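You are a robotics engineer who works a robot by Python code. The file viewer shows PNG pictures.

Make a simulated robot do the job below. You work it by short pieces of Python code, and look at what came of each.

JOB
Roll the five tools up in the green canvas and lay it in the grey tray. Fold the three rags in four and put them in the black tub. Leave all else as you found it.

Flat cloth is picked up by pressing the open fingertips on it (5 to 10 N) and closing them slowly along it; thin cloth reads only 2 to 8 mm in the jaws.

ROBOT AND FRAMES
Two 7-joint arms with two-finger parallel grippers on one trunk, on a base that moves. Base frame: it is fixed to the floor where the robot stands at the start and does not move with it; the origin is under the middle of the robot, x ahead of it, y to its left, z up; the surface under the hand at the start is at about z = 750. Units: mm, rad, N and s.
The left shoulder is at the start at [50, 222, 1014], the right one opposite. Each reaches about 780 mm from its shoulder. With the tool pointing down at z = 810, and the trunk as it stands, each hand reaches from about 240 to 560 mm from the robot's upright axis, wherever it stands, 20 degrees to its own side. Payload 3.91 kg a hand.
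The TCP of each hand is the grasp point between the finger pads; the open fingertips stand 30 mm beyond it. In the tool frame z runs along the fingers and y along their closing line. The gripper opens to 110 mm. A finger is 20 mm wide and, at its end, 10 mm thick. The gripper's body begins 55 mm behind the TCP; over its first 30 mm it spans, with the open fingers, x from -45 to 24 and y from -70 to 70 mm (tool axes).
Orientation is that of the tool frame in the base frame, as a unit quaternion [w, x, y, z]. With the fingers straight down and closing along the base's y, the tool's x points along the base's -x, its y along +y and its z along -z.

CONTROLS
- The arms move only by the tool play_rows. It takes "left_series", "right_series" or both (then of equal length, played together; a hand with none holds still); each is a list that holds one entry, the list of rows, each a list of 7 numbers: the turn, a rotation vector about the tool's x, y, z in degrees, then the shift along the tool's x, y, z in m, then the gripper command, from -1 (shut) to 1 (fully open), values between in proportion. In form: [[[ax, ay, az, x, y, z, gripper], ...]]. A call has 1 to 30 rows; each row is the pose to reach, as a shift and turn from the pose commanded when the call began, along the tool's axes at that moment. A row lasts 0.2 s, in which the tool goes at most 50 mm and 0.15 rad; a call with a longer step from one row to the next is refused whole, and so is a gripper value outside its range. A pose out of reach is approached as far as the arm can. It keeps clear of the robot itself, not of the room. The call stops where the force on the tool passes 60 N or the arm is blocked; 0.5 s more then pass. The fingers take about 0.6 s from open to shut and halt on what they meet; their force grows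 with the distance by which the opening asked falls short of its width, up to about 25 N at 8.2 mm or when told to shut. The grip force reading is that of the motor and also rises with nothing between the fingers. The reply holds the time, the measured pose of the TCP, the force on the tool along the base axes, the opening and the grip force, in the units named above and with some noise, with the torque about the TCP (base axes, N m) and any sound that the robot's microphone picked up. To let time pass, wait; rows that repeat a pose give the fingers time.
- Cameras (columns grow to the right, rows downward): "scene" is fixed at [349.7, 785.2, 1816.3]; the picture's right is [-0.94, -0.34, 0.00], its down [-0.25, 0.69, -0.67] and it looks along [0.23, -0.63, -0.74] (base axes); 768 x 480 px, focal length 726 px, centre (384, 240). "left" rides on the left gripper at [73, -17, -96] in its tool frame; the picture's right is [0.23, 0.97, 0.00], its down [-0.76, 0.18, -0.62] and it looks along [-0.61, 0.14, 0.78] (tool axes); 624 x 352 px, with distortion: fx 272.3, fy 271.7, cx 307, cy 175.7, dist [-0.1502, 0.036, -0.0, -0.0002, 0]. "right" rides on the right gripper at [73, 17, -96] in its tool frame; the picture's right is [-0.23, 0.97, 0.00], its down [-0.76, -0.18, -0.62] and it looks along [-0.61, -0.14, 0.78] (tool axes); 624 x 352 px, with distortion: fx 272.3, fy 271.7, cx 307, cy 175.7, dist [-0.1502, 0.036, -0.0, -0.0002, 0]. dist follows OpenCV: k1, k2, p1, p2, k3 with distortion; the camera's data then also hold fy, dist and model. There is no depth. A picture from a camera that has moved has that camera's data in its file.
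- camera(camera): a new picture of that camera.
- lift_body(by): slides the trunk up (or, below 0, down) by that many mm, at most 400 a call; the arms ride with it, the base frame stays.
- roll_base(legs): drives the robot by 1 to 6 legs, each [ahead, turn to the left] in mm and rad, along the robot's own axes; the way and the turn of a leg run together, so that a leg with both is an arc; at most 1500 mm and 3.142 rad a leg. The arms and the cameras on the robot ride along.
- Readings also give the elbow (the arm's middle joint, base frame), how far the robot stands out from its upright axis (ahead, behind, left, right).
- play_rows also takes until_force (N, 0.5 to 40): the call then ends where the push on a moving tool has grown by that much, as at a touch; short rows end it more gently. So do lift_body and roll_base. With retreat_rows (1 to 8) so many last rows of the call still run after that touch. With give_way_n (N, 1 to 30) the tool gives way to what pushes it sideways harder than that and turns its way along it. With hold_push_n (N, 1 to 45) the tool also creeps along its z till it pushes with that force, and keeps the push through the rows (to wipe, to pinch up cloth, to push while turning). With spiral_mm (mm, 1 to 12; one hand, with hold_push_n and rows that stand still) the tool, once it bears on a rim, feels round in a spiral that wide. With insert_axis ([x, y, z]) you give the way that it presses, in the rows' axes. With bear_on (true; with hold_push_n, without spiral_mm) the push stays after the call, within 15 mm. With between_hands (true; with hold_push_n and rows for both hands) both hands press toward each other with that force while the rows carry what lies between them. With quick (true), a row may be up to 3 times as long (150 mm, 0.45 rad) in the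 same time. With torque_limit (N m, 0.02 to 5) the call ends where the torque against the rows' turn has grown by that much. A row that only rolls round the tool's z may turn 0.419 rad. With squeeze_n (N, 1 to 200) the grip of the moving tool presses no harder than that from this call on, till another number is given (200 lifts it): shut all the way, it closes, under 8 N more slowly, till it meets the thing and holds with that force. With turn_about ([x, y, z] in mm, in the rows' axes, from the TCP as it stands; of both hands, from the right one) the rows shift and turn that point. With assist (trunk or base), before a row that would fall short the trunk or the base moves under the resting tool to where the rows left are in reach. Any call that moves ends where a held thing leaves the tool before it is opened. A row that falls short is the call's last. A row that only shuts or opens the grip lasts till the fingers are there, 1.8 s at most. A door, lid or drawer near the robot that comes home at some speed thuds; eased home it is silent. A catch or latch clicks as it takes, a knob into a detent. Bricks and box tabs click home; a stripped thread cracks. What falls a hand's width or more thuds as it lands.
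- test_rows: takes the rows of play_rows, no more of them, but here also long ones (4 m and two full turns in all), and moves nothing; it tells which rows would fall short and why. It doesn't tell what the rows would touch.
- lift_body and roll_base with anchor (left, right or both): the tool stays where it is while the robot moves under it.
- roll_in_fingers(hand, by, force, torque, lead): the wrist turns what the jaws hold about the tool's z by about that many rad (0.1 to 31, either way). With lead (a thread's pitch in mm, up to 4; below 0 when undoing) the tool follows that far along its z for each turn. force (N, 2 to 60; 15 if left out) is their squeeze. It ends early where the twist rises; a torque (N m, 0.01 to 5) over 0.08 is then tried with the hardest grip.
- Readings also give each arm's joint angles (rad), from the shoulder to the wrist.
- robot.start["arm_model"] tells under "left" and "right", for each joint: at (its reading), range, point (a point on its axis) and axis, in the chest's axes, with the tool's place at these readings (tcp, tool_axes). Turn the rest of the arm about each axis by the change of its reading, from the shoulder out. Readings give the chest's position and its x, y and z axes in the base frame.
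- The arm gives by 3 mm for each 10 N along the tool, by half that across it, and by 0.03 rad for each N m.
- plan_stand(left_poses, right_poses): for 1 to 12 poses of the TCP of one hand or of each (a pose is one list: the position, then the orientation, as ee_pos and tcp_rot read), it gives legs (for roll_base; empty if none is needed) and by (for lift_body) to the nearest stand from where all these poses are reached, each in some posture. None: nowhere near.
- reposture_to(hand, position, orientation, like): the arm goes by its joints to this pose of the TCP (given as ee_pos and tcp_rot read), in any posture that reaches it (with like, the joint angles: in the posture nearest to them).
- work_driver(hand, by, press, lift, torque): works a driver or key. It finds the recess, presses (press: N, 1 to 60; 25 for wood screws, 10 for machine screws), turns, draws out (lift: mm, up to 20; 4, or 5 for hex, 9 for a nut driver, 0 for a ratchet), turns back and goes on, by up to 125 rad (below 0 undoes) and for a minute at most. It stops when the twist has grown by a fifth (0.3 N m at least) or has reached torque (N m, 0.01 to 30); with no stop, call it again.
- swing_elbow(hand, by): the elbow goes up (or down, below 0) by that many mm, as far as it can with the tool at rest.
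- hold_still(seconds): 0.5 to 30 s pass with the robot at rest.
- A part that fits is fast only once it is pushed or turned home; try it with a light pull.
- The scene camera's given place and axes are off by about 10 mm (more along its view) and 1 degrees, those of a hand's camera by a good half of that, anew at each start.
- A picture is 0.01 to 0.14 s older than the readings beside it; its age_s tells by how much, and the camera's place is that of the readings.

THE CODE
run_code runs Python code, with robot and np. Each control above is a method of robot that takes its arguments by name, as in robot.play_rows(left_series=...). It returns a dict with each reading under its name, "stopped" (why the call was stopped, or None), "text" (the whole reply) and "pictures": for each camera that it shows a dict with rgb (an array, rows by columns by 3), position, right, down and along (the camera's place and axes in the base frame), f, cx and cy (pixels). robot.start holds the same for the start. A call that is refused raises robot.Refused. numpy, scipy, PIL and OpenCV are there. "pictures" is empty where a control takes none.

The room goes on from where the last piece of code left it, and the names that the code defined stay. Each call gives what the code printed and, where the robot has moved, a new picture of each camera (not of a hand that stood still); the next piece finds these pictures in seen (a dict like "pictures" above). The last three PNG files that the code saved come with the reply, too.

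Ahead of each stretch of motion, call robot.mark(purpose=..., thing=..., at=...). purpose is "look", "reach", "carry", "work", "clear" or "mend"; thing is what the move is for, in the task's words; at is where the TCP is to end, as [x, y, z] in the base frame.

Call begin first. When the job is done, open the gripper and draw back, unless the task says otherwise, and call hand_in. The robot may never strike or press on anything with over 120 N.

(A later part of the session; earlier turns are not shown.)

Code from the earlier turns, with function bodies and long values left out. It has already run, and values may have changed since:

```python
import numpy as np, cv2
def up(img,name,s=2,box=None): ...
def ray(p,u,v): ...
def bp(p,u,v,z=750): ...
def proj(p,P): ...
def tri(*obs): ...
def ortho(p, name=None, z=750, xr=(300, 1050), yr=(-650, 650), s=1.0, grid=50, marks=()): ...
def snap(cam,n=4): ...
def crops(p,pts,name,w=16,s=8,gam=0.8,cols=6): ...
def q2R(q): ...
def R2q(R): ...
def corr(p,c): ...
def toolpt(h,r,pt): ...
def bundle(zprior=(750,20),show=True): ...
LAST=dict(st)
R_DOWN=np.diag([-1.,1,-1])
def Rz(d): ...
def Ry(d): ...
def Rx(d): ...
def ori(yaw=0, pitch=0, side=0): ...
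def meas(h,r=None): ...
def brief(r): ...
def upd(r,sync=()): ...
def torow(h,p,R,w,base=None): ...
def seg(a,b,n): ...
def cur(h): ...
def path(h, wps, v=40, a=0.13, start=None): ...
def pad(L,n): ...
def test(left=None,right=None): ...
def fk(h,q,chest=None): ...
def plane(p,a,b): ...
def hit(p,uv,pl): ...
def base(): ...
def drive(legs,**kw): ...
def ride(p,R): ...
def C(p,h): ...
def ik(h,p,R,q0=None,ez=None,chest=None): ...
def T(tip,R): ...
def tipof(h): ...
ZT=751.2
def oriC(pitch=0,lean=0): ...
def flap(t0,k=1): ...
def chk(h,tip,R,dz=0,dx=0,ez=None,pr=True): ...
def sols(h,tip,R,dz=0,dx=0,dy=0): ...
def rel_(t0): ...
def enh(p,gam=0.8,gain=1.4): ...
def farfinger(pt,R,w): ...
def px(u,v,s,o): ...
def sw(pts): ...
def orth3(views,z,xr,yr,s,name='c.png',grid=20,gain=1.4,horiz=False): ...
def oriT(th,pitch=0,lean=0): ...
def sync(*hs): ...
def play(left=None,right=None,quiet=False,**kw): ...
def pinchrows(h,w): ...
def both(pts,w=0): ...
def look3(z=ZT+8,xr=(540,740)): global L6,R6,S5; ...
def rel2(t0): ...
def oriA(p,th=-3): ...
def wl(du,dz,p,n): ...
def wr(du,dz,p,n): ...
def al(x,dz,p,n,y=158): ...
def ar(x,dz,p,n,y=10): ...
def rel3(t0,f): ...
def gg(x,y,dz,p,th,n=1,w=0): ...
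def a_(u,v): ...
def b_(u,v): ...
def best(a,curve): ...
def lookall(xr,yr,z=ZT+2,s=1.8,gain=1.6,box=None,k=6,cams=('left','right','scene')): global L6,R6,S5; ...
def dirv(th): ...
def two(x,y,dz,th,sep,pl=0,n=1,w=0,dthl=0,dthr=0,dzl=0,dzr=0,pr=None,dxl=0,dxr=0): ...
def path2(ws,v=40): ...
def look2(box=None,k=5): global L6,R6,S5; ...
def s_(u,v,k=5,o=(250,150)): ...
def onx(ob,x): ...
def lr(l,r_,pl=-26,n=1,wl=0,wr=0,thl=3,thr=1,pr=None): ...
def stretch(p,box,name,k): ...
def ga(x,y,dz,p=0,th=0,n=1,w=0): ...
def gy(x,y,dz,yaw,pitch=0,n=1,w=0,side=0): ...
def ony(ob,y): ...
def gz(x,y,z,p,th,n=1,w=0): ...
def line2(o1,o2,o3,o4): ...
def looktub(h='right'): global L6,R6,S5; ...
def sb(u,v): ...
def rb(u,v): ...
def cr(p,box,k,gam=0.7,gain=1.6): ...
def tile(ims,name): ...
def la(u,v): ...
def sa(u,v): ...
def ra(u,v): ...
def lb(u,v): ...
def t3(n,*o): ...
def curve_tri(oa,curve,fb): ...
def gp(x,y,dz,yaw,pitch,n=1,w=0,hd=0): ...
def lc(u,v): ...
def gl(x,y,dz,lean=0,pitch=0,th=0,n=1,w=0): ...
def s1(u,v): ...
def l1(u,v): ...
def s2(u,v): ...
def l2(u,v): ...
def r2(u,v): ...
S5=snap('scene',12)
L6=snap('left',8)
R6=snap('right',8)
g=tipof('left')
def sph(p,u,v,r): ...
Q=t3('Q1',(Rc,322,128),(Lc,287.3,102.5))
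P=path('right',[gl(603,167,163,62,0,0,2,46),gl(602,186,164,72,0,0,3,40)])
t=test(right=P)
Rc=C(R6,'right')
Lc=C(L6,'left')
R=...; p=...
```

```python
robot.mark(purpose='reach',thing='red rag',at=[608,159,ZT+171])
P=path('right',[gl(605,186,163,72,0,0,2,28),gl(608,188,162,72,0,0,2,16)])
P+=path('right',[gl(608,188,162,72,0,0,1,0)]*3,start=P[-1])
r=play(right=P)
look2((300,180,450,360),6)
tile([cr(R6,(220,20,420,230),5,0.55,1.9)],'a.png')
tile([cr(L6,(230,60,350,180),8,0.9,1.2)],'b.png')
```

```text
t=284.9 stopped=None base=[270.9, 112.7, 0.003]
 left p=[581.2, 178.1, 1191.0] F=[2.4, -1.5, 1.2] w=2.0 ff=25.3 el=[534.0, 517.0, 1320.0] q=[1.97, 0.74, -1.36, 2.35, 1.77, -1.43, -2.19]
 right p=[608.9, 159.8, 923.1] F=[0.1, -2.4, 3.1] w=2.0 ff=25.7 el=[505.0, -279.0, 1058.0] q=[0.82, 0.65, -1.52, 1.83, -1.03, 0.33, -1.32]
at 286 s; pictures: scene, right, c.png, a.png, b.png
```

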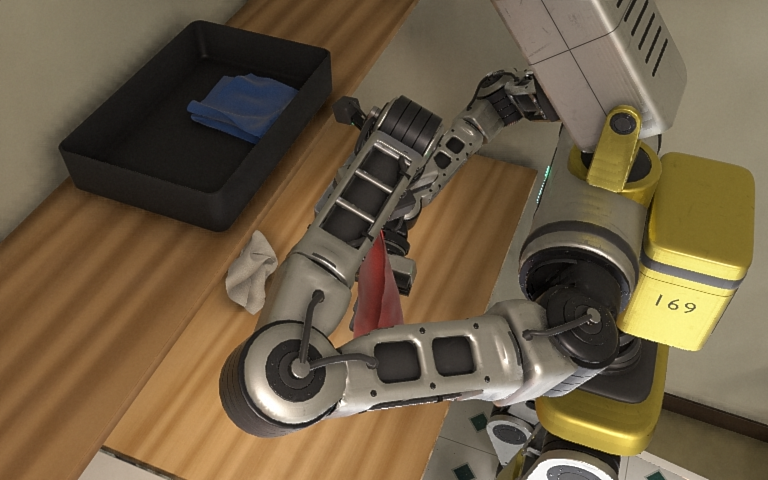

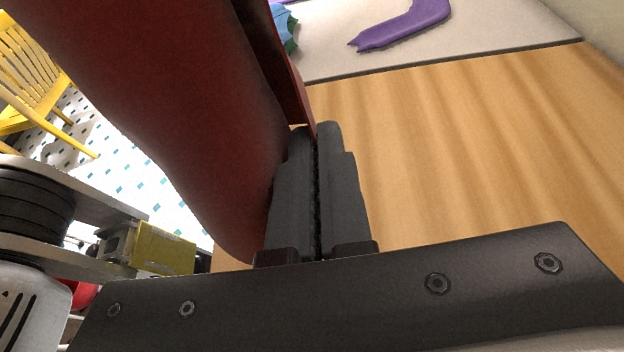

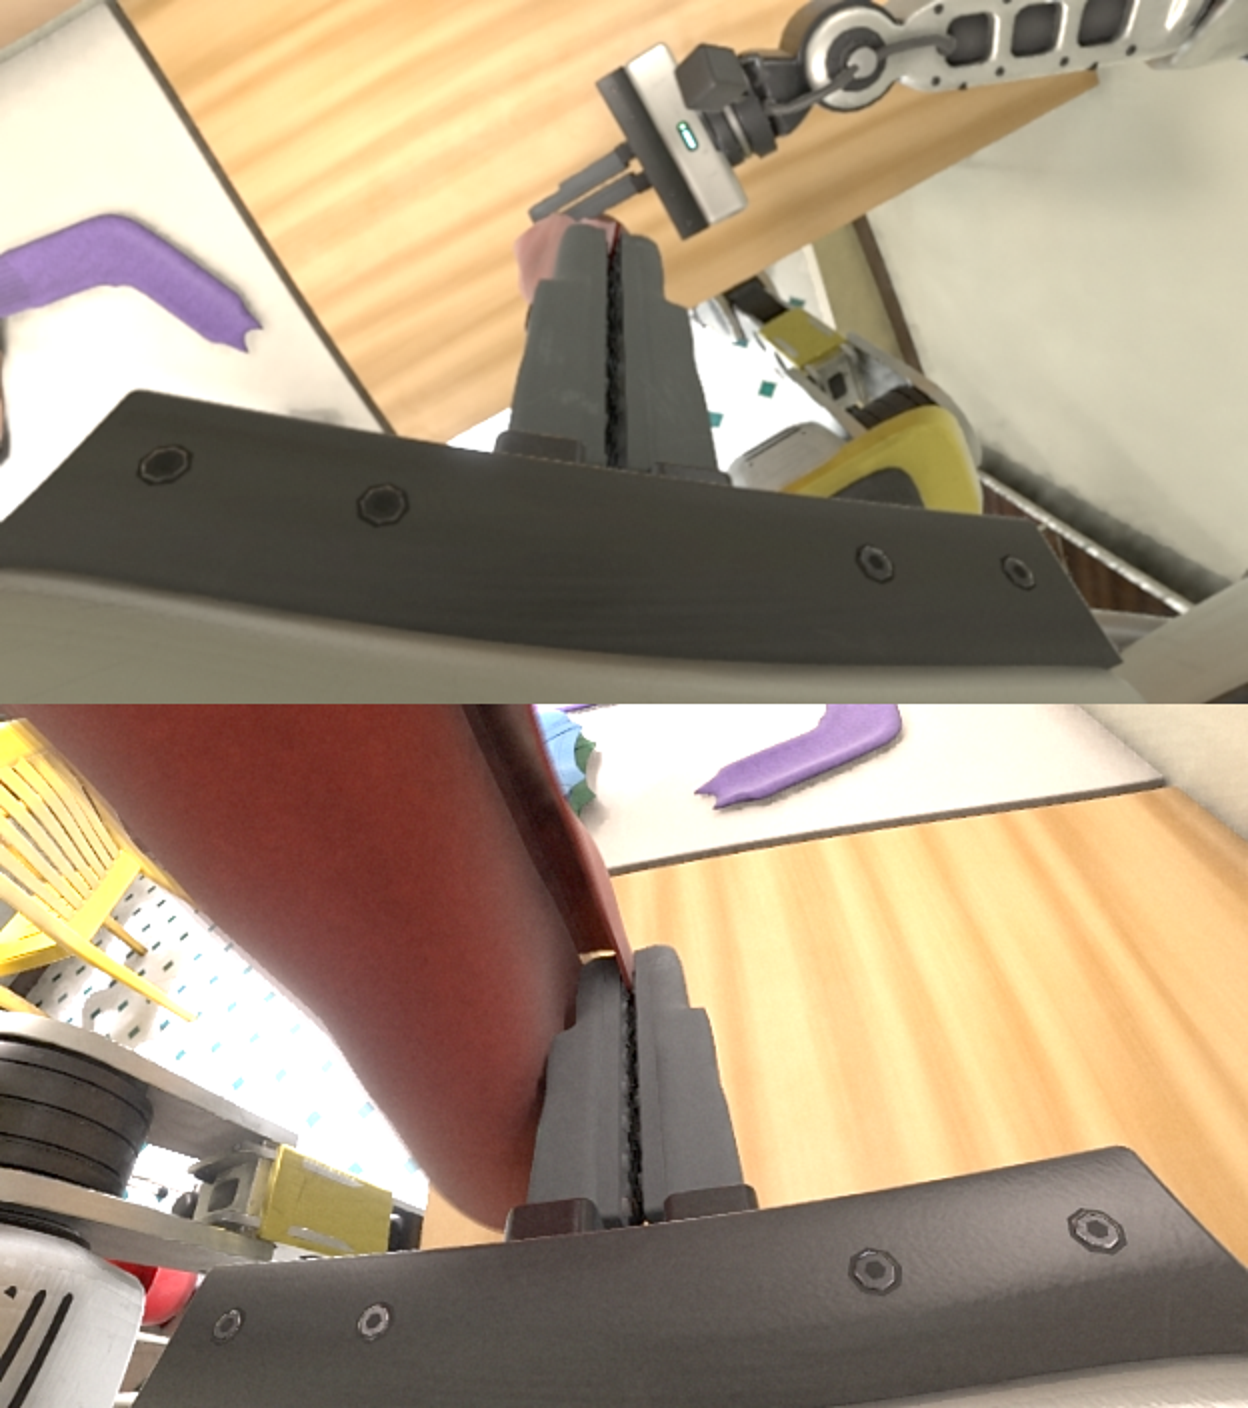

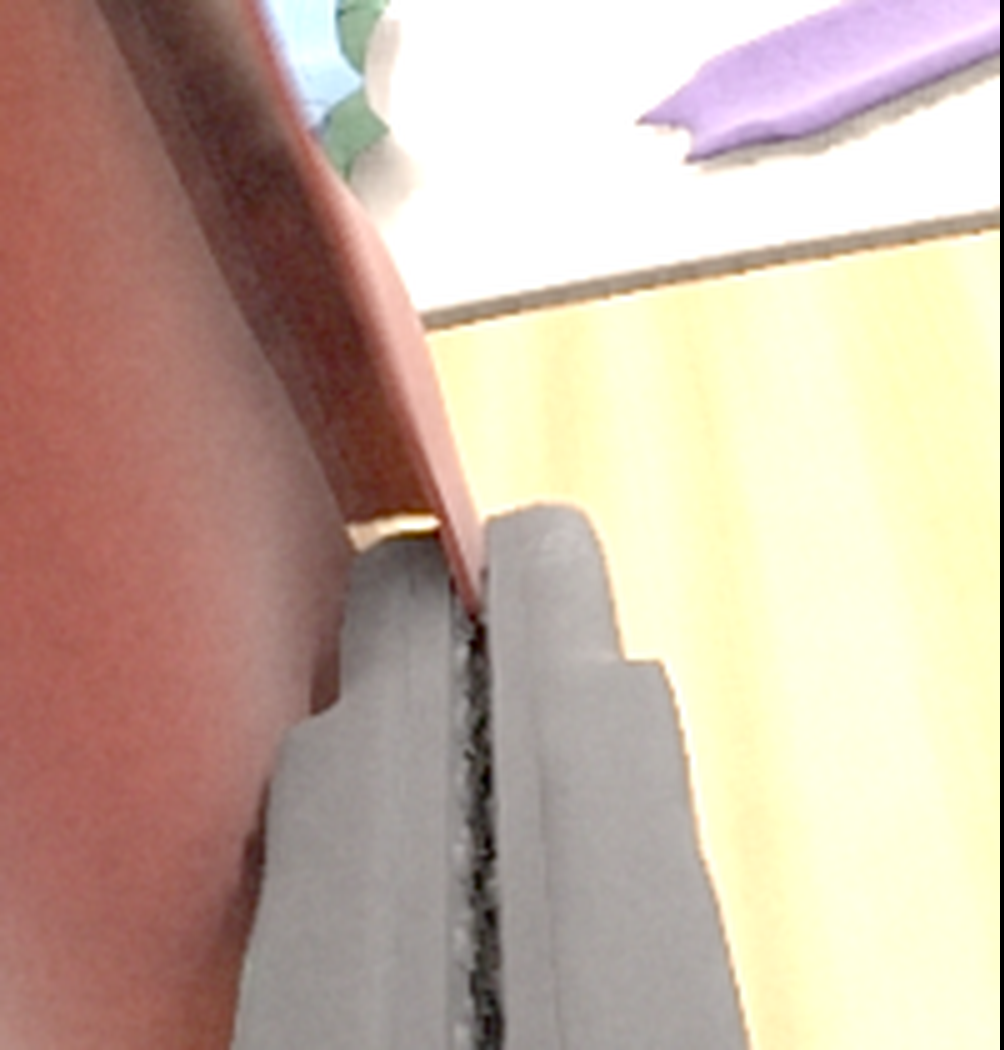

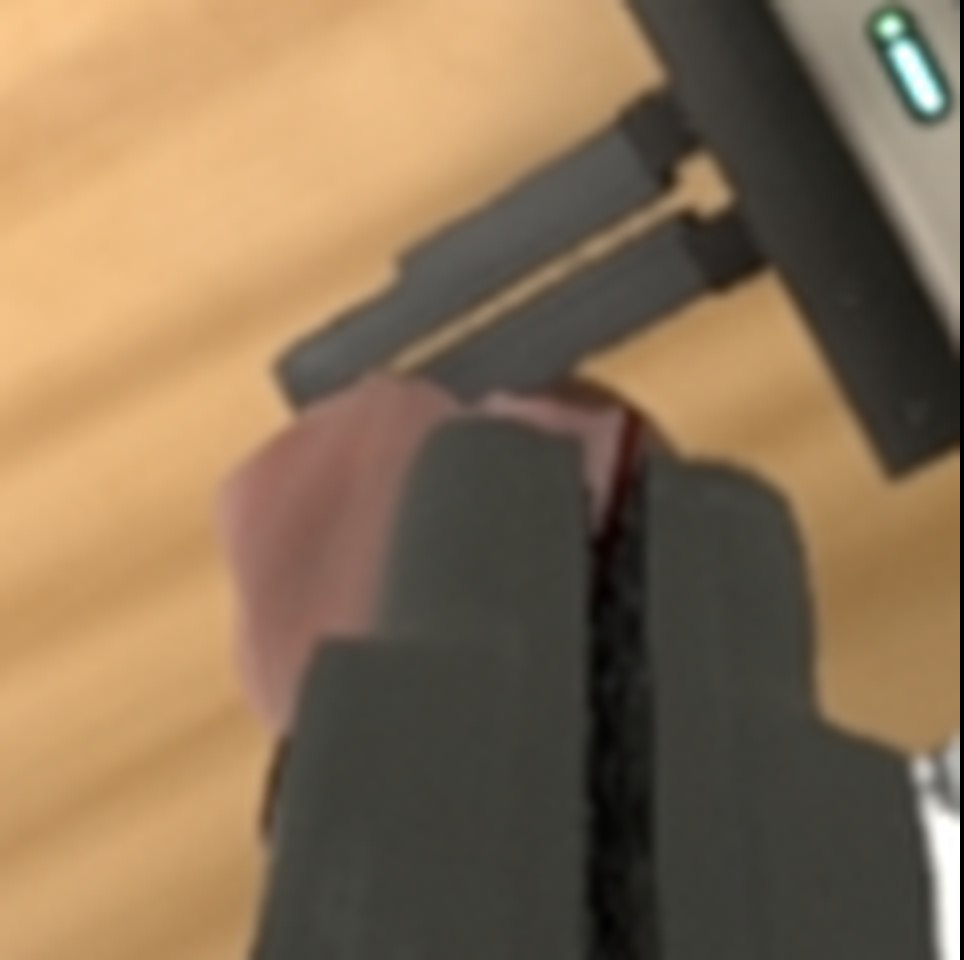

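```python
def gw(x,y,dz,lean=0,pitch=0,th=0,n=1,w=0,hd=0):
    R=Rz(hd)@Ry(-pitch)@Rz(th)@Rx(lean)@Rz(-90)@R_DOWN;return (T([x,y,ZT+dz],R),R,w,n)
print([j['range'] for j in robot.start['arm_model']['left']['joints']] if 'joints' in robot.start['arm_model']['left'] else robot.start['arm_model']['left'])
print(LAST["left joints allow a turn about the tool's z of"])
W=[(gw(592,195,412,22,0,-145),gw(608,135,215,58)),(gw(596,235,385,18,0,-160),gw(606,70,280,35)),(gw(605,272,330,12,0,-178),gw(605,34,330,12))]
P=path2(W);print(len(P['left']));test(**P)
W2=W+[(gw(625,272,270,12,0,-178),gw(625,34,270,12)),(gw(485,272,130,12,-26,-178),gw(485,34,130,12,-26)),(gw(620,272,10,12,-26,-178),gw(620,34,10,12,-26))]
test(**path2(W2))
```

```text
{'at': [1.9141, 0.79465, -1.64689, 1.74341, 1.83801, -1.69559, 0.95749], 'range': [[-1.15192, 2.96706], [-0.40143, 2.56563], [-2.56563, 2.56563], [0.03491, 2.51327], [-2.86234, 2.86234], [-2.00713, 2.00713], [-3.00197, 3.00197]], 'point': [[50.0, 157.8, 0.0], [50.0, 222.2, 0.0], [108.9, 285.9, 21.1], [260.2, 420.6, 73.5], [328.3, 357.6, 90.3], [440.3, 198.8, 114.7], [440.3, 198.7, 59.7]], 'axis': [[0.0, -1.0, 0.0], [-0.3366, 0.0, 0.9417], [-0.6597, -0.7136, -0.2358], [0.2845, 0.0533, -0.9572], [-0.5719, 0.8107, -0.1249], [-0.8172, -0.5763, 0.001], [0.0005, 0.0009, 1.0]], 'slides': [False, False, False, False, False, False, False], 'tcp': [440.2, 198.6, -75.3], 'tool_axes': [[-1.0, -0.0009, 0.0005], [-0.0009, 1.0, -0.0009], [-0.0005, -0.0009, -1.0]]}
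[0.698, -5.236]
10
left hand would fall short: row 8, 9, 10 (row 8: joint 6, 7 at its end (1 is at the shoulder); short by 15.0 mm and 0.07 rad; another posture of the arm reaches the last pose; with assist the robot looks for a place from which the rows are in reach)
left hand would fall short: row 8, 9, 10, 11, 12, 13, 14, 15, 16, 17, 18, 19, 20, 21, 22 (row 8: joint 6, 7 at its end (1 is at the shoulder); short by 15.0 mm and 0.07 rad; another posture of the arm reaches the last pose; with assist the robot looks for a place from which the rows are in reach)
at 286 s; pictures: scene
```

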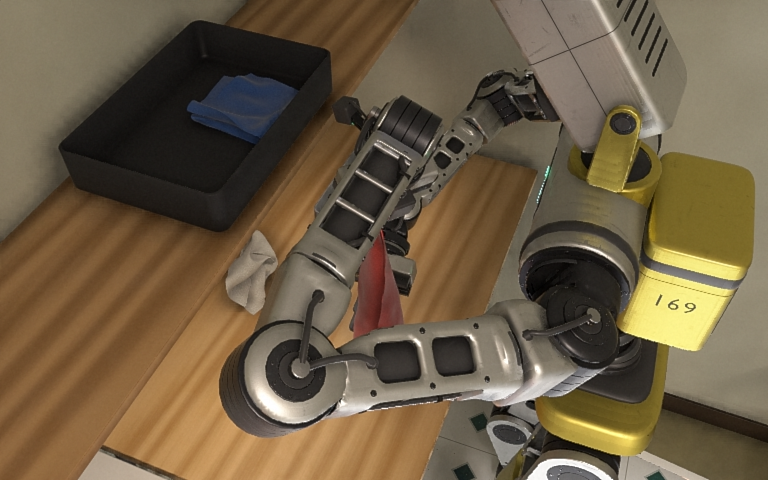

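```python
def plan(yl,thl,ll=12,sep=238):
    W=[(gw(592,172,412,22,0,-142),gw(608,125,215,58)),(gw(596,(170+yl)/2,385,18,0,(thl-142)/2),gw(606,yl-175,280,35)),(gw(605,yl,330,ll,0,thl),gw(605,yl-sep,330,12))]
    W2=W+[(gw(625,yl,270,ll,0,thl),gw(625,yl-sep,270,12)),(gw(485,yl,130,ll,-26,thl),gw(485,yl-sep,130,12,-26)),(gw(620,yl,10,ll,-26,thl),gw(620,yl-sep,10,12,-26)),(gw(660,yl,40,ll,-38,thl),gw(660,yl-sep,40,12,-38))]
    return W,W2
for yl,thl,ll in ((170,-178,12),(170,-168,12),(170,-160,12),(140,-170,12),(140,-170,25)):
    W,W2=plan(yl,thl,ll);P=path2(W2);print(yl,thl,ll,len(P['left']));test(**P)
```

```text
170 -178 12 25
left hand would fall short: row 11, 12, 13, 14, 15, 16, 17, 18, 19, 20, 21, 22, 23, 24, 25 (row 11: joint 7 at its end (1 is at the shoulder); short by 16.0 mm and 0.105 rad; another posture of the arm reaches the last pose; with assist the robot looks for a place from which the rows are in reach)
170 -168 12 25
left hand would fall short: row 13, 19, 20, 21, 22, 23, 24, 25 (row 13: joint 7 at its end (1 is at the shoulder); short by 10.0 mm and 0.017 rad; another posture of the arm reaches the last pose; with assist the robot looks for a place from which the rows are in reach)
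170 -160 12 25
left hand would fall short: row 20, 21, 22, 23, 24, 25 (row 20: joint 7 at its end (1 is at the shoulder); short by 12.0 mm and 0.0 rad; another posture of the arm reaches the last pose; with assist the robot looks for a place from which the rows are in reach)
140 -170 12 26
left hand would fall short: row 20, 21, 22, 23, 24, 25, 26 (row 20: joint 7 at its end (1 is at the shoulder); short by 25.0 mm and 0.0 rad; another posture of the arm reaches the last pose; with assist the robot looks for a place from which the rows are in reach)
140 -170 25 26
left hand would fall short: row 13, 14, 15, 19, 20, 21, 22, 23, 24, 25, 26 (row 13: joint 7 at its end (1 is at the shoulder); short by 20.0 mm and 0.017 rad; another posture of the arm reaches the last pose; with assist the robot looks for a place from which the rows are in reach)
at 286 s; pictures: scene
```

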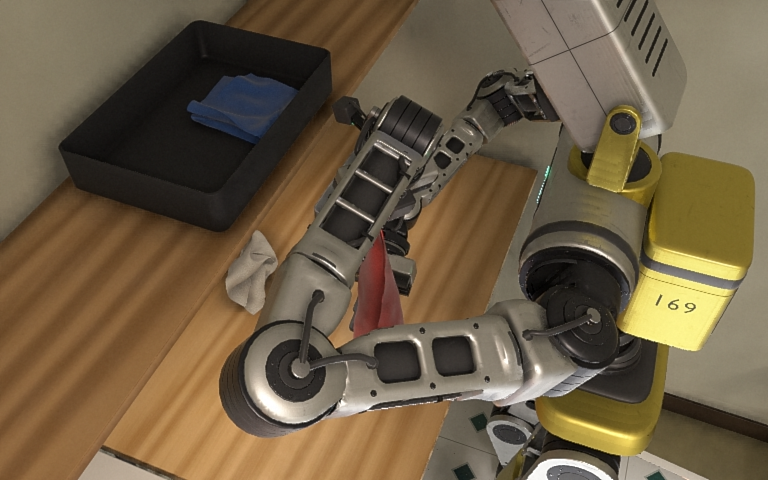

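```python
def plan(yl,thl,ll=12,sep=238,x0=555):
    W=[(gw(588,172,412,22,0,-142),gw(604,125,215,58)),(gw(580,(170+yl)/2,385,18,0,(thl-142)/2),gw(588,yl-175,280,35)),(gw(x0,yl,320,ll,5,thl),gw(x0,yl-sep,320,12,5))]
    W2=W+[(gw(x0,yl,270,ll,5,thl),gw(x0,yl-sep,270,12,5)),(gw(x0+140,yl,130,ll,26,thl),gw(x0+140,yl-sep,130,12,26)),(gw(x0+5,yl,10,ll,30,thl),gw(x0+5,yl-sep,10,12,30)),(gw(x0-35,yl,40,ll,38,thl),gw(x0-35,yl-sep,40,12,38))]
    return W,W2
for yl,thl,ll in ((190,-178,12),(190,-170,12),(170,-178,12),(220,-170,12),(220,-162,12)):
    W,W2=plan(yl,thl,ll);P=path2(W2);print(yl,thl,ll,len(P['left']));test(**P)
```

```text
190 -178 12 25
left hand would fall short: row 25 (row 25: the arm would meet the robot's body; short by 17.0 mm and 0.052 rad; no clear posture reaches the last pose from here; it does with the base -100.0 mm ahead and 0.0 to the left; it does with the tool turned by [-0.122, 0.175, -0.14] rad about the base axes; with assist the robot looks for a place from which the rows are in reach)
right hand would fall short: row 21, 22, 23, 24, 25 (row 21: joint 5 at its end (1 is at the shoulder); short by 8.0 mm and 0.0 rad; another posture of the arm reaches the last pose; with assist the robot looks for a place from which the rows are in reach)
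190 -170 12 25
left hand would fall short: row 25 (row 25: the arm would meet the robot's body; short by 21.0 mm and 0.052 rad; no clear posture reaches the last pose from here; it does with the base -100.0 mm ahead and 0.0 to the left; it does with the tool turned by [-0.14, 0.14, -0.157] rad about the base axes; with assist the robot looks for a place from which the rows are in reach)
right hand would fall short: row 21, 22, 23, 24, 25 (row 21: joint 5 at its end (1 is at the shoulder); short by 8.0 mm and 0.0 rad; another posture of the arm reaches the last pose; with assist the robot looks for a place from which the rows are in reach)
170 -178 12 25
left hand would fall short: row 25 (row 25: the arm would meet the robot's body; short by 17.0 mm and 0.052 rad; the last pose is in reach with the trunk moved by -450.0 mm; with assist the robot looks for a place from which the rows are in reach)
right hand would fall short: row 13, 22, 23, 24, 25 (row 13: joint 4 at its end (1 is at the shoulder); short by 17.0 mm and 0.0 rad; another posture of the arm reaches the last pose; with assist the robot looks for a place from which the rows are in reach)
220 -170 12 25
left hand would fall short: row 25 (row 25: the arm would meet the robot's body; short by 21.0 mm and 0.052 rad; no clear posture reaches the last pose from here; it does with the base -100.0 mm ahead and 0.0 to the left; it does with the tool turned by [-0.209, -0.052, -0.157] rad about the base axes; with assist the robot looks for a place from which the rows are in reach)
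right hand would fall short: row 21, 22, 23, 24, 25 (row 21: joint 5 at its end (1 is at the shoulder); short by 10.0 mm and 0.017 rad; no clear posture reaches the last pose from here; it does with the base -100.0 mm ahead and 0.0 to the left; it does with the tool turned by [-0.035, 0.262, 0.035] rad about the base axes; with assist the robot looks for a place from which the rows are in reach)
220 -162 12 25
left hand would fall short: row 12, 13, 25 (row 12: joint 4 at its end (1 is at the shoulder); short by 17.0 mm and 0.0 rad; no clear posture reaches the last pose from here; it does with the base -100.0 mm ahead and 0.0 to the left; it does with the tool turned by [-0.192, -0.087, -0.157] rad about the base axes; with assist the robot looks for a place from which the rows are in reach)
right hand would fall short: row 21, 22, 23, 24, 25 (row 21: joint 5 at its end (1 is at the shoulder); short by 10.0 mm and 0.017 rad; no clear posture reaches the last pose from here; it does with the base -100.0 mm ahead and 0.0 to the left; it does with the tool turned by [-0.035, 0.262, 0.035] rad about the base axes; with assist the robot looks for a place from which the rows are in reach)
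at 286 s; pictures: scene
```

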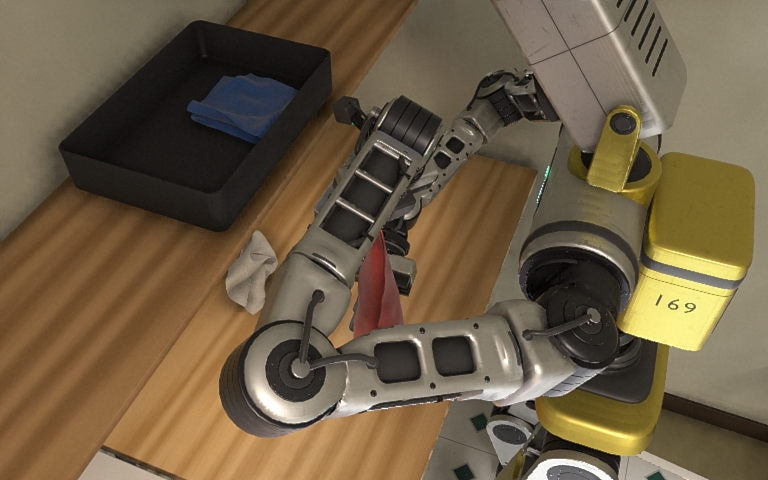

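```python
def plan(yl,thl,ll=12,sep=238,x0=600,pe=26):
    W=[(gw(592,172,412,22,0,-142),gw(606,125,215,56)),(gw(596,(170+yl)/2,385,18,0,(thl-142)/2),gw(602,yl-175,280,35)),(gw(x0,yl,320,ll,3,thl),gw(x0,yl-sep,320,12,3))]
    W2=W+[(gw(x0,yl,270,ll,5,thl),gw(x0,yl-sep,270,12,5)),(gw(x0+140,yl,130,ll,26,thl),gw(x0+140,yl-sep,130,12,26)),(gw(x0+5,yl,10,ll,pe,thl),gw(x0+5,yl-sep,10,12,pe)),(gw(x0-35,yl,40,ll,pe+8,thl),gw(x0-35,yl-sep,40,12,pe+8))]
    return W,W2
for yl,thl,ll in ((190,-172,12),(220,-168,12),(160,-172,12)):
    W,W2=plan(yl,thl,ll);P=path2(W2);print(yl,thl,ll,len(P['left']));test(**P)
print('back')
yl=170;sep=238;ll=12
W=[(gw(592,172,412,22,0,-142),gw(608,125,215,56)),(gw(596,170,385,18,0,-152),gw(606,yl-175,280,35)),(gw(605,yl,330,ll,0,-163),gw(605,yl-sep,330,12))]
W2=W+[(gw(625,yl,270,ll,0,-163),gw(625,yl-sep,270,12)),(gw(485,yl,130,ll,-22,-160),gw(485,yl-sep,130,12,-22)),(gw(620,yl,10,ll,-24,-148),gw(620,yl-sep,10,12,-24)),(gw(660,yl,40,ll,-32,-138),gw(660,yl-sep,40,12,-32))]
test(**path2(W2))
```

```text
190 -172 12 25
left hand would fall short: row 11, 12 (row 11: joint 7 at its end (1 is at the shoulder); short by 4.0 mm and 0.017 rad; another posture of the arm reaches the last pose; with assist the robot looks for a place from which the rows are in reach)
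right hand would fall short: row 23, 24, 25 (row 23: joint 5 at its end (1 is at the shoulder); short by 20.0 mm and 0.0 rad; another posture of the arm reaches the last pose; with assist the robot looks for a place from which the rows are in reach)
220 -168 12 24
left hand would fall short: row 11 (row 11: joint 7 at its end (1 is at the shoulder); short by 9.0 mm and 0.035 rad; another posture of the arm reaches the last pose; with assist the robot looks for a place from which the rows are in reach)
right hand would fall short: row 22, 23, 24 (row 22: joint 5 at its end (1 is at the shoulder); short by 30.0 mm and 0.0 rad; another posture of the arm reaches the last pose; with assist the robot looks for a place from which the rows are in reach)
160 -172 12 25
right hand would fall short: row 24, 25 (row 24: joint 5 at its end (1 is at the shoulder); short by 6.0 mm and 0.017 rad; another posture of the arm reaches the last pose; with assist the robot looks for a place from which the rows are in reach)
back
left hand would fall short: row 22, 23, 24, 25 (row 22: joint 7 at its end (1 is at the shoulder); short by 11.0 mm and 0.017 rad; another posture of the arm reaches the last pose; with assist the robot looks for a place from which the rows are in reach)
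at 286 s; pictures: scene
```

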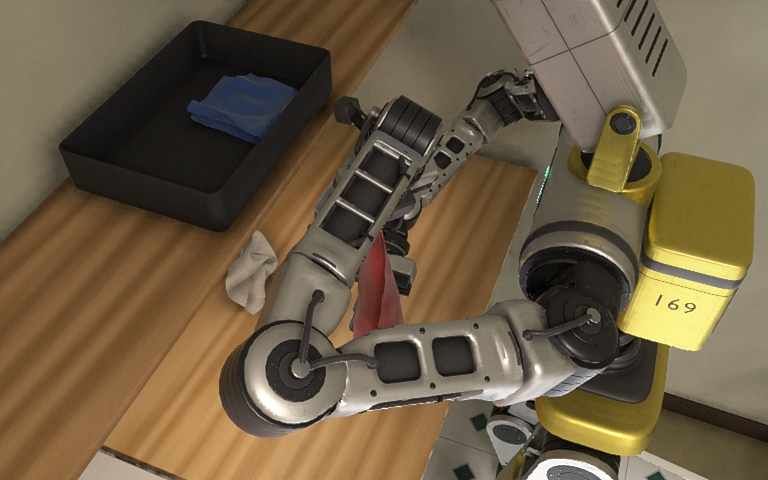

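```python
yl=165;thl=-168;ll=12;sep=236;x0=600;pe=26
W=[(gw(592,170,412,22,0,-142),gw(606,125,215,56)),(gw(596,167,385,18,0,-155),gw(602,yl-175,280,30)),(gw(x0,yl,320,ll,3,thl),gw(x0,yl-sep,320,2,3))]
W2=W+[(gw(x0,yl,270,ll,5,thl),gw(x0,yl-sep,270,0,5)),(gw(x0+140,yl,130,ll,26,thl),gw(x0+140,yl-sep,130,0,26)),(gw(x0+5,yl,10,ll,pe,thl),gw(x0+5,yl-sep,10,0,pe)),(gw(x0-35,yl,40,ll,pe+8,thl),gw(x0-35,yl-sep,40,0,pe+8))]
t=test(**path2(W2))
P=path2(W,v=30);t=test(**P)
if 'every row' in t['text']:
    robot.mark(purpose='work',thing='red rag',at=[600,yl,ZT+350])
    r=play(**P)
```

```text
right hand would fall short: row 23, 24, 25 (row 23: joint 3, 5 at its end (1 is at the shoulder); short by 10.0 mm and 0.0 rad; another posture of the arm reaches the last pose; with assist the robot looks for a place from which the rows are in reach)
every row is in reach
t=289.0 stopped=None base=[270.9, 112.7, 0.003]
 left p=[597.1, 170.2, 1101.0] F=[0.1, -2.7, 1.5] w=2.0 ff=24.2 el=[565.0, 497.0, 1267.0] q=[1.73, 0.66, -1.5, 2.24, 1.67, -1.42, -2.91]
 right p=[599.0, -71.8, 1102.6] F=[1.9, 3.6, 1.4] w=2.0 ff=25.2 el=[481.0, -344.0, 1332.0] q=[2.2, 0.94, -2.0, 2.3, -1.28, 1.36, -0.31]
at 289 s; pictures: scene, right, left
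```

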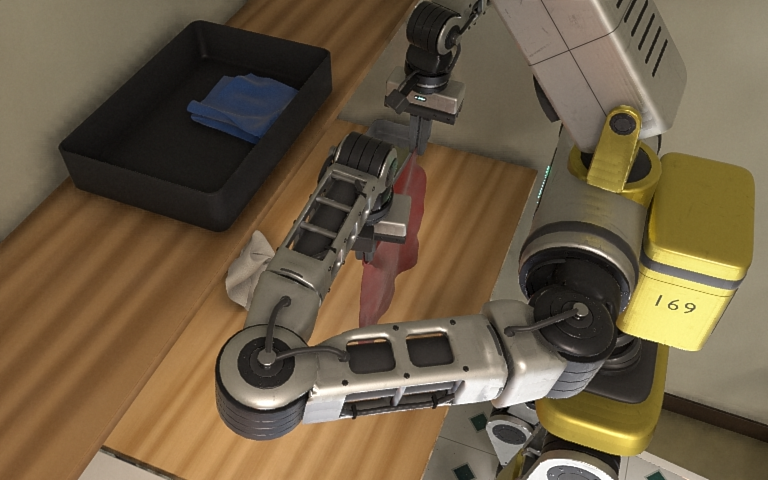

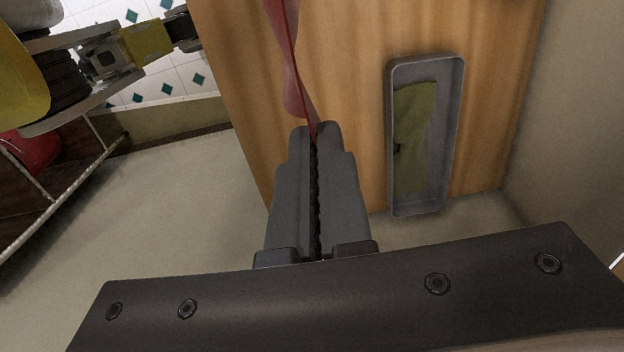

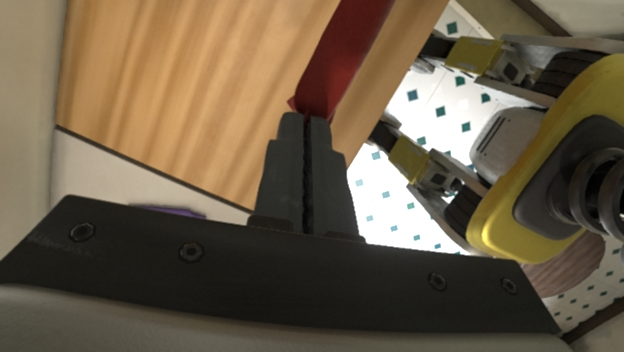

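```python
look2((320,110,470,360),5)
Rc=C(R6,'right');Lc=C(L6,'left');Sc=C(S5,'scene')
tile([cr(R6,(220,0,380,160),4,0.55,1.7),cr(L6,(250,0,410,160),4,0.55,1.7)],'a.png')
print(tipof('left')-[0,0,ZT],tipof('right')-[0,0,ZT])
```

```text
[599.99677689 164.01975717 320.58676187] [600.69735938 -70.69842439 321.46831942]
at 291 s; pictures: b.png, c.png, a.png
```

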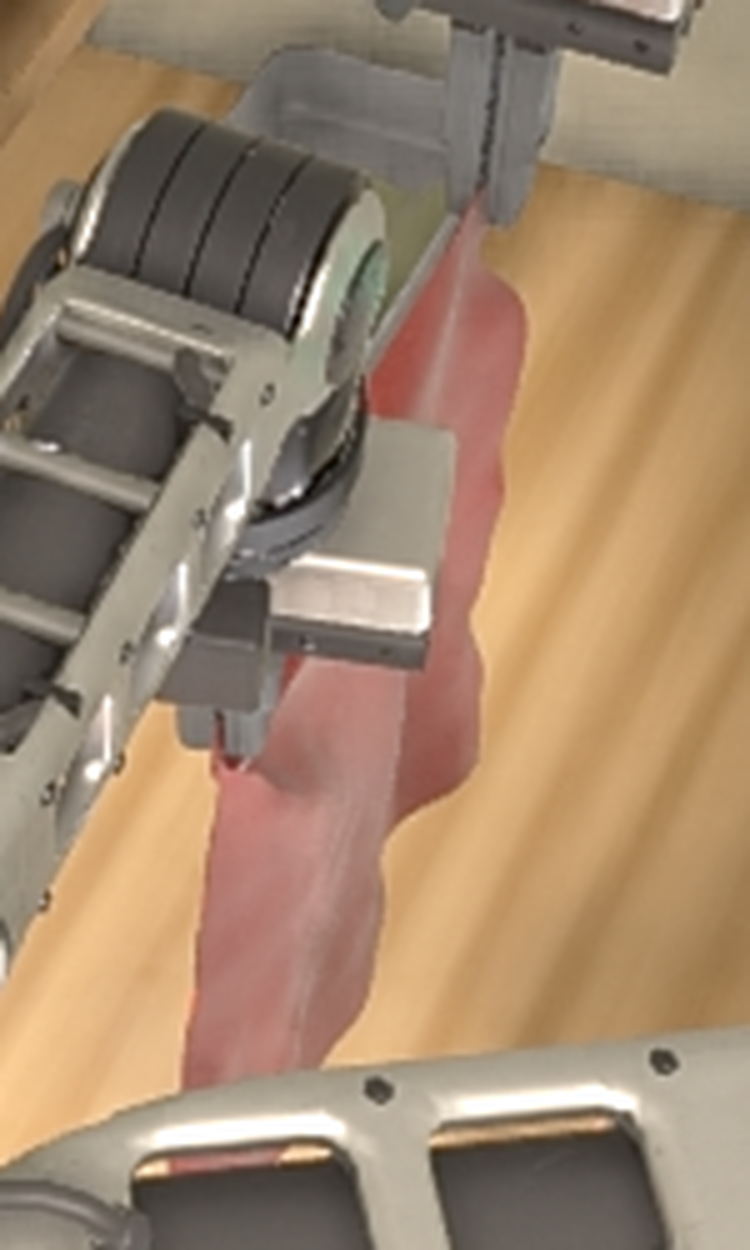

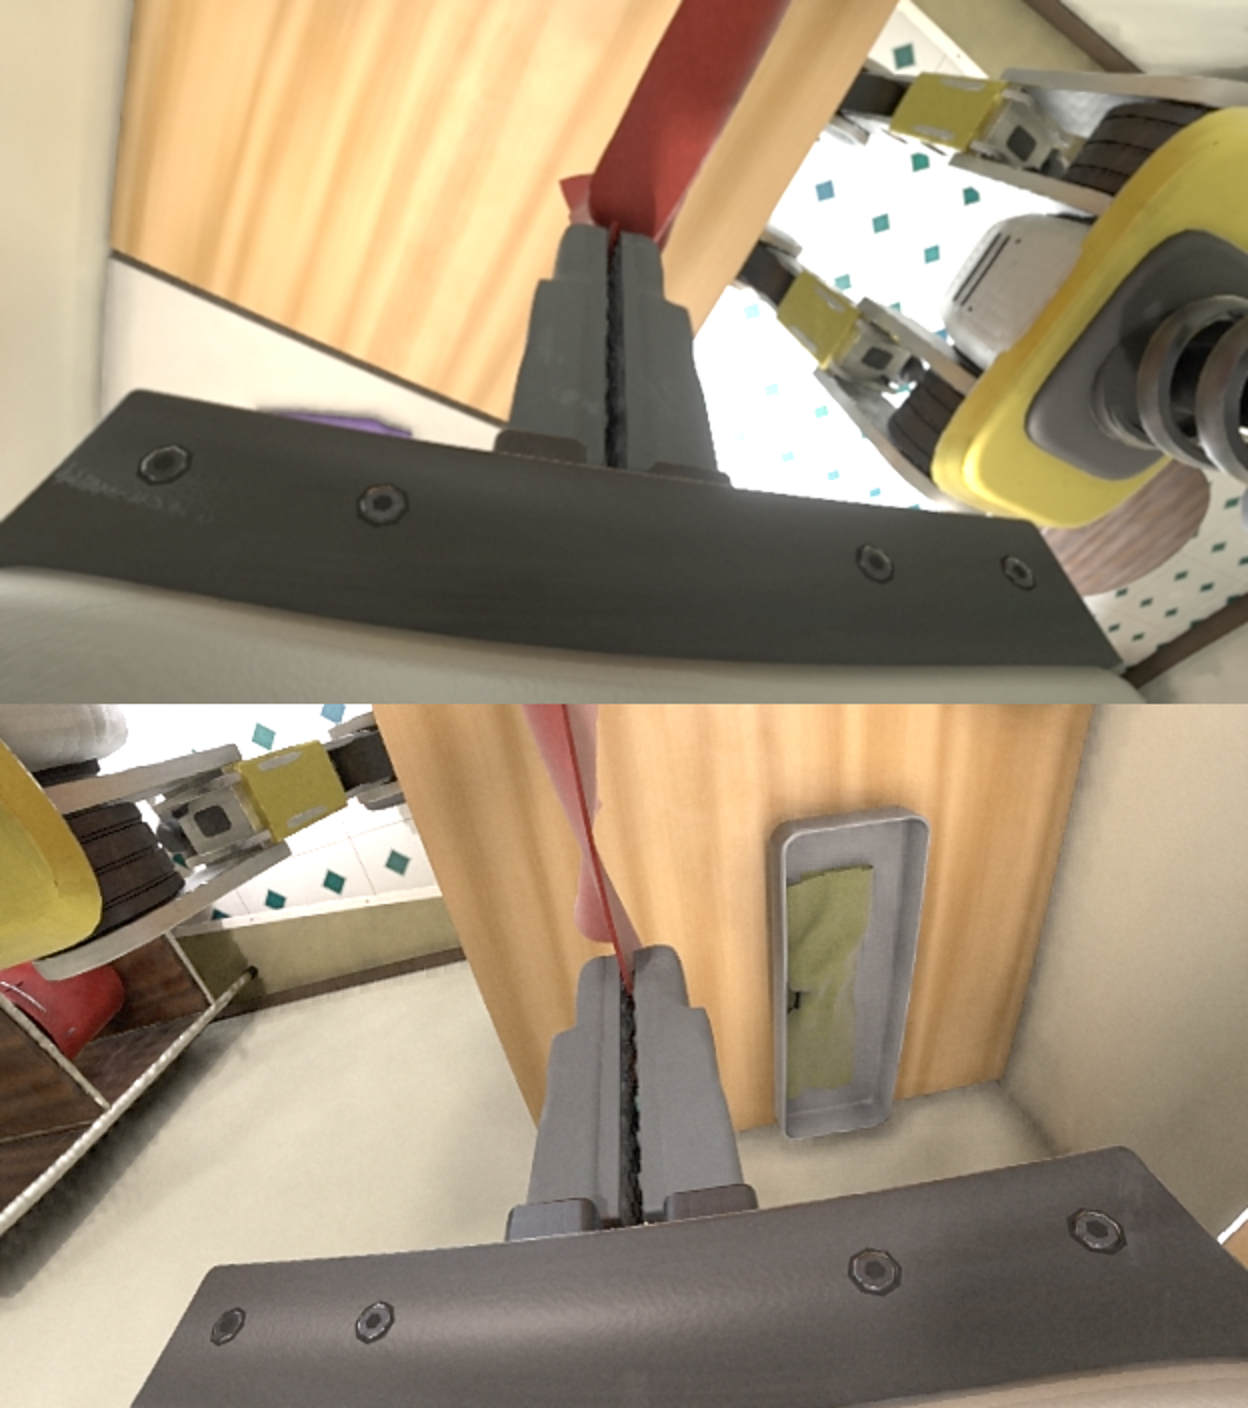

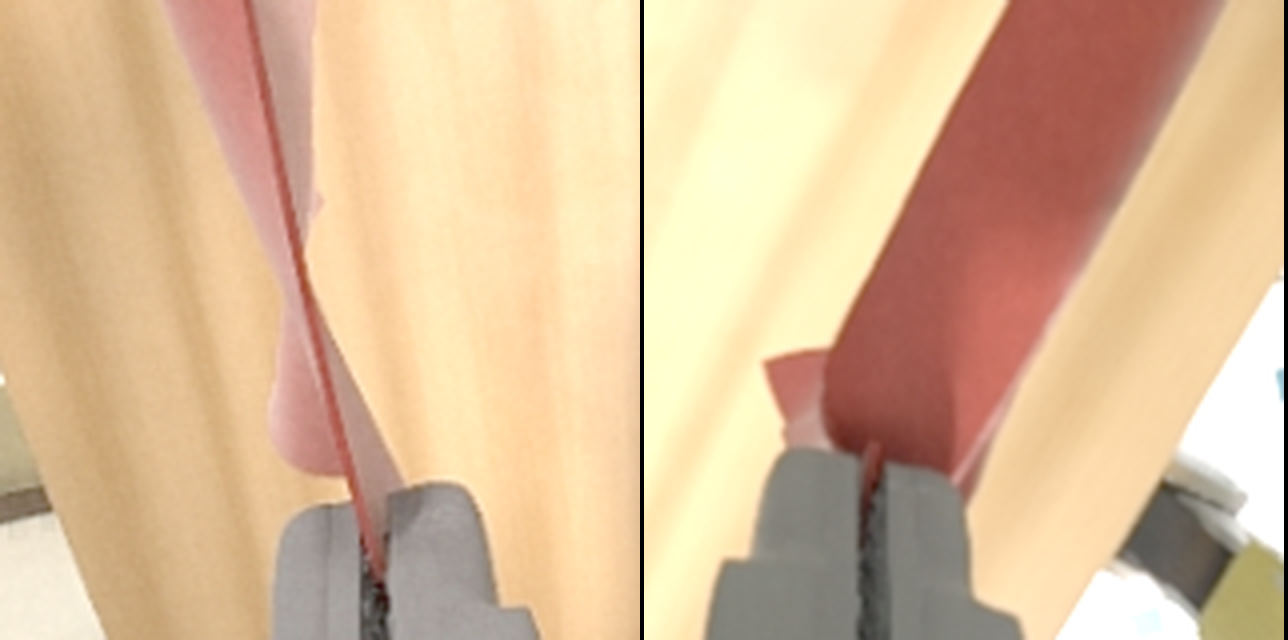

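```python
for P_ in ([600,-80,50],[600,-80,100],[600,175,50],[600,50,50],[600,175,320],[600,-70,320]):
    X=np.array(P_)+[0,0,ZT];print(P_,proj(Sc,X).round(0),proj(Rc,X).round(0),proj(Lc,X).round(0))
t3('rb',(Sc,425,173),(Rc,288,106));t3('rb2',(Sc,418,164),(Rc,305,118))
for z in (40,60,80,100): print(z,(bp(Lc,280.3,90,ZT+z)-[0,0,ZT]).round(0),proj(Sc,bp(Lc,280.3,90,ZT+z)).round(0),[(bp(Sc,u,v,ZT+z)-[0,0,ZT]).round(0).tolist() for u,v in((421,205),(414,233),(416,262),(398,275),(396,305))])
yl=164;thl=-168;ll=8;sep=235
for x0,pl_,pr_,lr_ in ((615,26,20,0),(615,26,26,-8),(625,26,24,0),(600,26,15,0)):
    W2=[(gw(x0,yl,270,ll,5,thl),gw(x0,yl-sep,270,0,5)),(gw(x0+140,yl,130,ll,26,thl),gw(x0+140,yl-sep,130,lr_,26)),(gw(x0+5,yl,10,ll,pl_,thl),gw(x0+5,yl-sep,10,lr_,pr_)),(gw(x0-35,yl,40,ll,pl_+8,thl),gw(x0-35,yl-sep,40,lr_,pr_+4))]
    P=path2(W2);print(x0,len(P['left']));test(**P)
```

```text
[600, -80, 50] [413. 257.] [301.  50.] [388. -98.]
[600, -80, 100] [414. 239.] [303.  58.] [ 402. -125.]
[600, 175, 50] [365. 365.] [ 230. -248.] [302.  86.]
[600, 50, 50] [390. 309.] [275. -57.] [341.   1.]
[600, 175, 320] [362. 258.] [nan nan] [294. 150.]
[600, -70, 320] [417. 149.] [313. 136.] [ 11645. -24880.]
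rb [585.5 -69.5 273.9] [1.3 1.3]
rb2 [597.  -72.8 288.3] [0.9 0.9]
40 [626. 195.  40.] [346. 374.] [[632.0, -227.0, 40.0], [621.0, -148.0, 40.0], [594.0, -78.0, 40.0], [615.0, -36.0, 40.0], [595.0, 31.0, 40.0]]
60 [626. 192.  60.] [346. 365.] [[627.0, -207.0, 60.0], [616.0, -130.0, 60.0], [589.0, -61.0, 60.0], [610.0, -20.0, 60.0], [591.0, 46.0, 60.0]]
80 [625. 188.  80.] [347. 357.] [[621.0, -188.0, 80.0], [610.0, -112.0, 80.0], [584.0, -44.0, 80.0], [605.0, -4.0, 80.0], [586.0, 61.0, 80.0]]
100 [625. 185. 100.] [348. 349.] [[616.0, -168.0, 100.0], [605.0, -93.0, 100.0], [579.0, -27.0, 100.0], [600.0, 12.0, 100.0], [581.0, 75.0, 100.0]]
615 14
every row is in reach
615 14
every row is in reach
625 14
right hand would fall short: row 14 (row 14: joint 3, 5 at its end (1 is at the shoulder); short by 18.0 mm and 0.035 rad; another posture of the arm reaches the last pose; with assist the robot looks for a place from which the rows are in reach)
600 14
every row is in reach
at 291 s; pictures: scene
```

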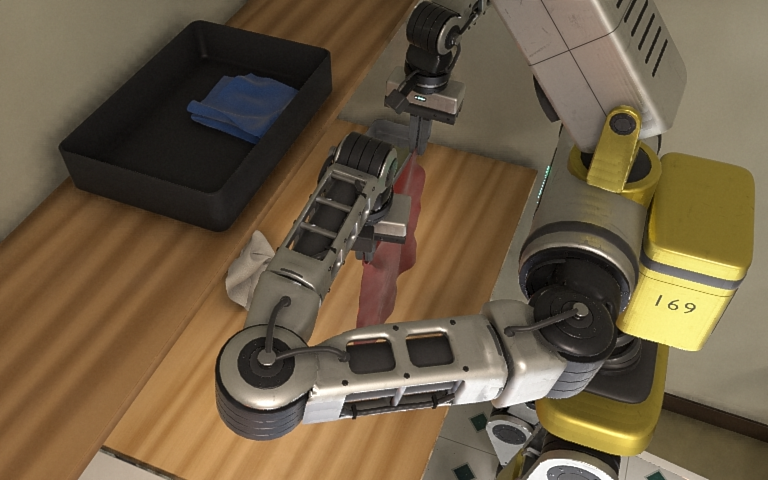

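```python
def tw(x,dz,pl,pr=None,n=1,wl=0,wr=0,dzl=0,dxl=0,yl_=None,sep_=None):
    y=yl if yl_ is None else yl_;s=sep if sep_ is None else sep_
    return (gw(x+dxl,y,dz+dzl,ll,pl,thl,n,wl),gw(x,y-s,dz,0,pl if pr is None else pr,0,n,wr))
W=[tw(580,282,3,n=2),tw(625,254,8,n=3),tw(690,196,22,n=4),tw(735,150,29,n=4)]
P=path2(W,v=25);t=test(**P)
if 'every row' in t['text']:
    robot.mark(purpose='work',thing='red rag',at=[720,yl,ZT+176])
    r=play(**P)
```

```text
every row is in reach
t=294.3 stopped=None base=[270.9, 112.7, 0.003]
 left p=[719.4, 167.6, 926.9] F=[1.0, -3.2, 4.1] w=2.0 ff=25.6 el=[583.0, 465.0, 1180.0] q=[1.42, 0.54, -1.88, 1.96, 0.72, -1.13, -2.83]
 right p=[721.5, -70.7, 928.1] F=[1.0, 3.7, 1.4] w=2.0 ff=24.9 el=[550.0, -307.0, 1238.0] q=[1.67, 0.76, -2.18, 2.05, -2.36, 1.01, 0.06]
at 294 s; pictures: scene, right, left
```

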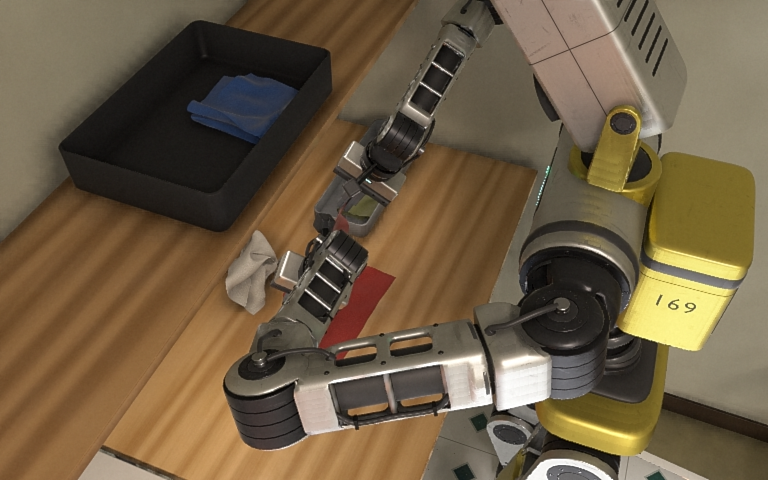

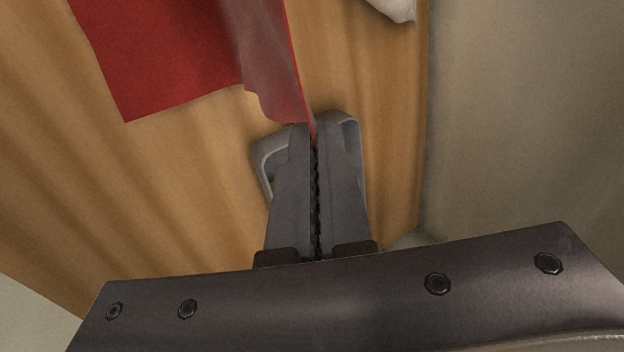

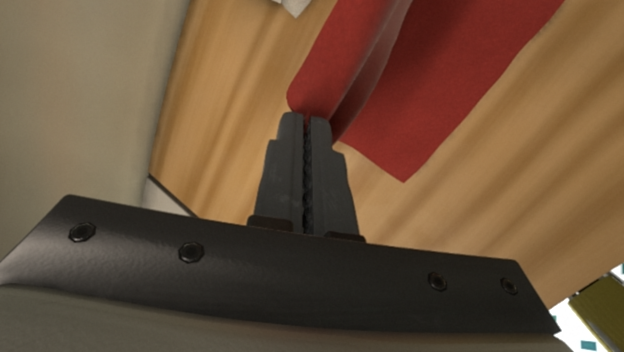

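```python
lookall((520,800),(-140,260),s=1.8)
```

```text
scene crop (237, 226, 461, 438) 5.357142857142857
at 295 s; pictures: a.png, b.png, c.png
```

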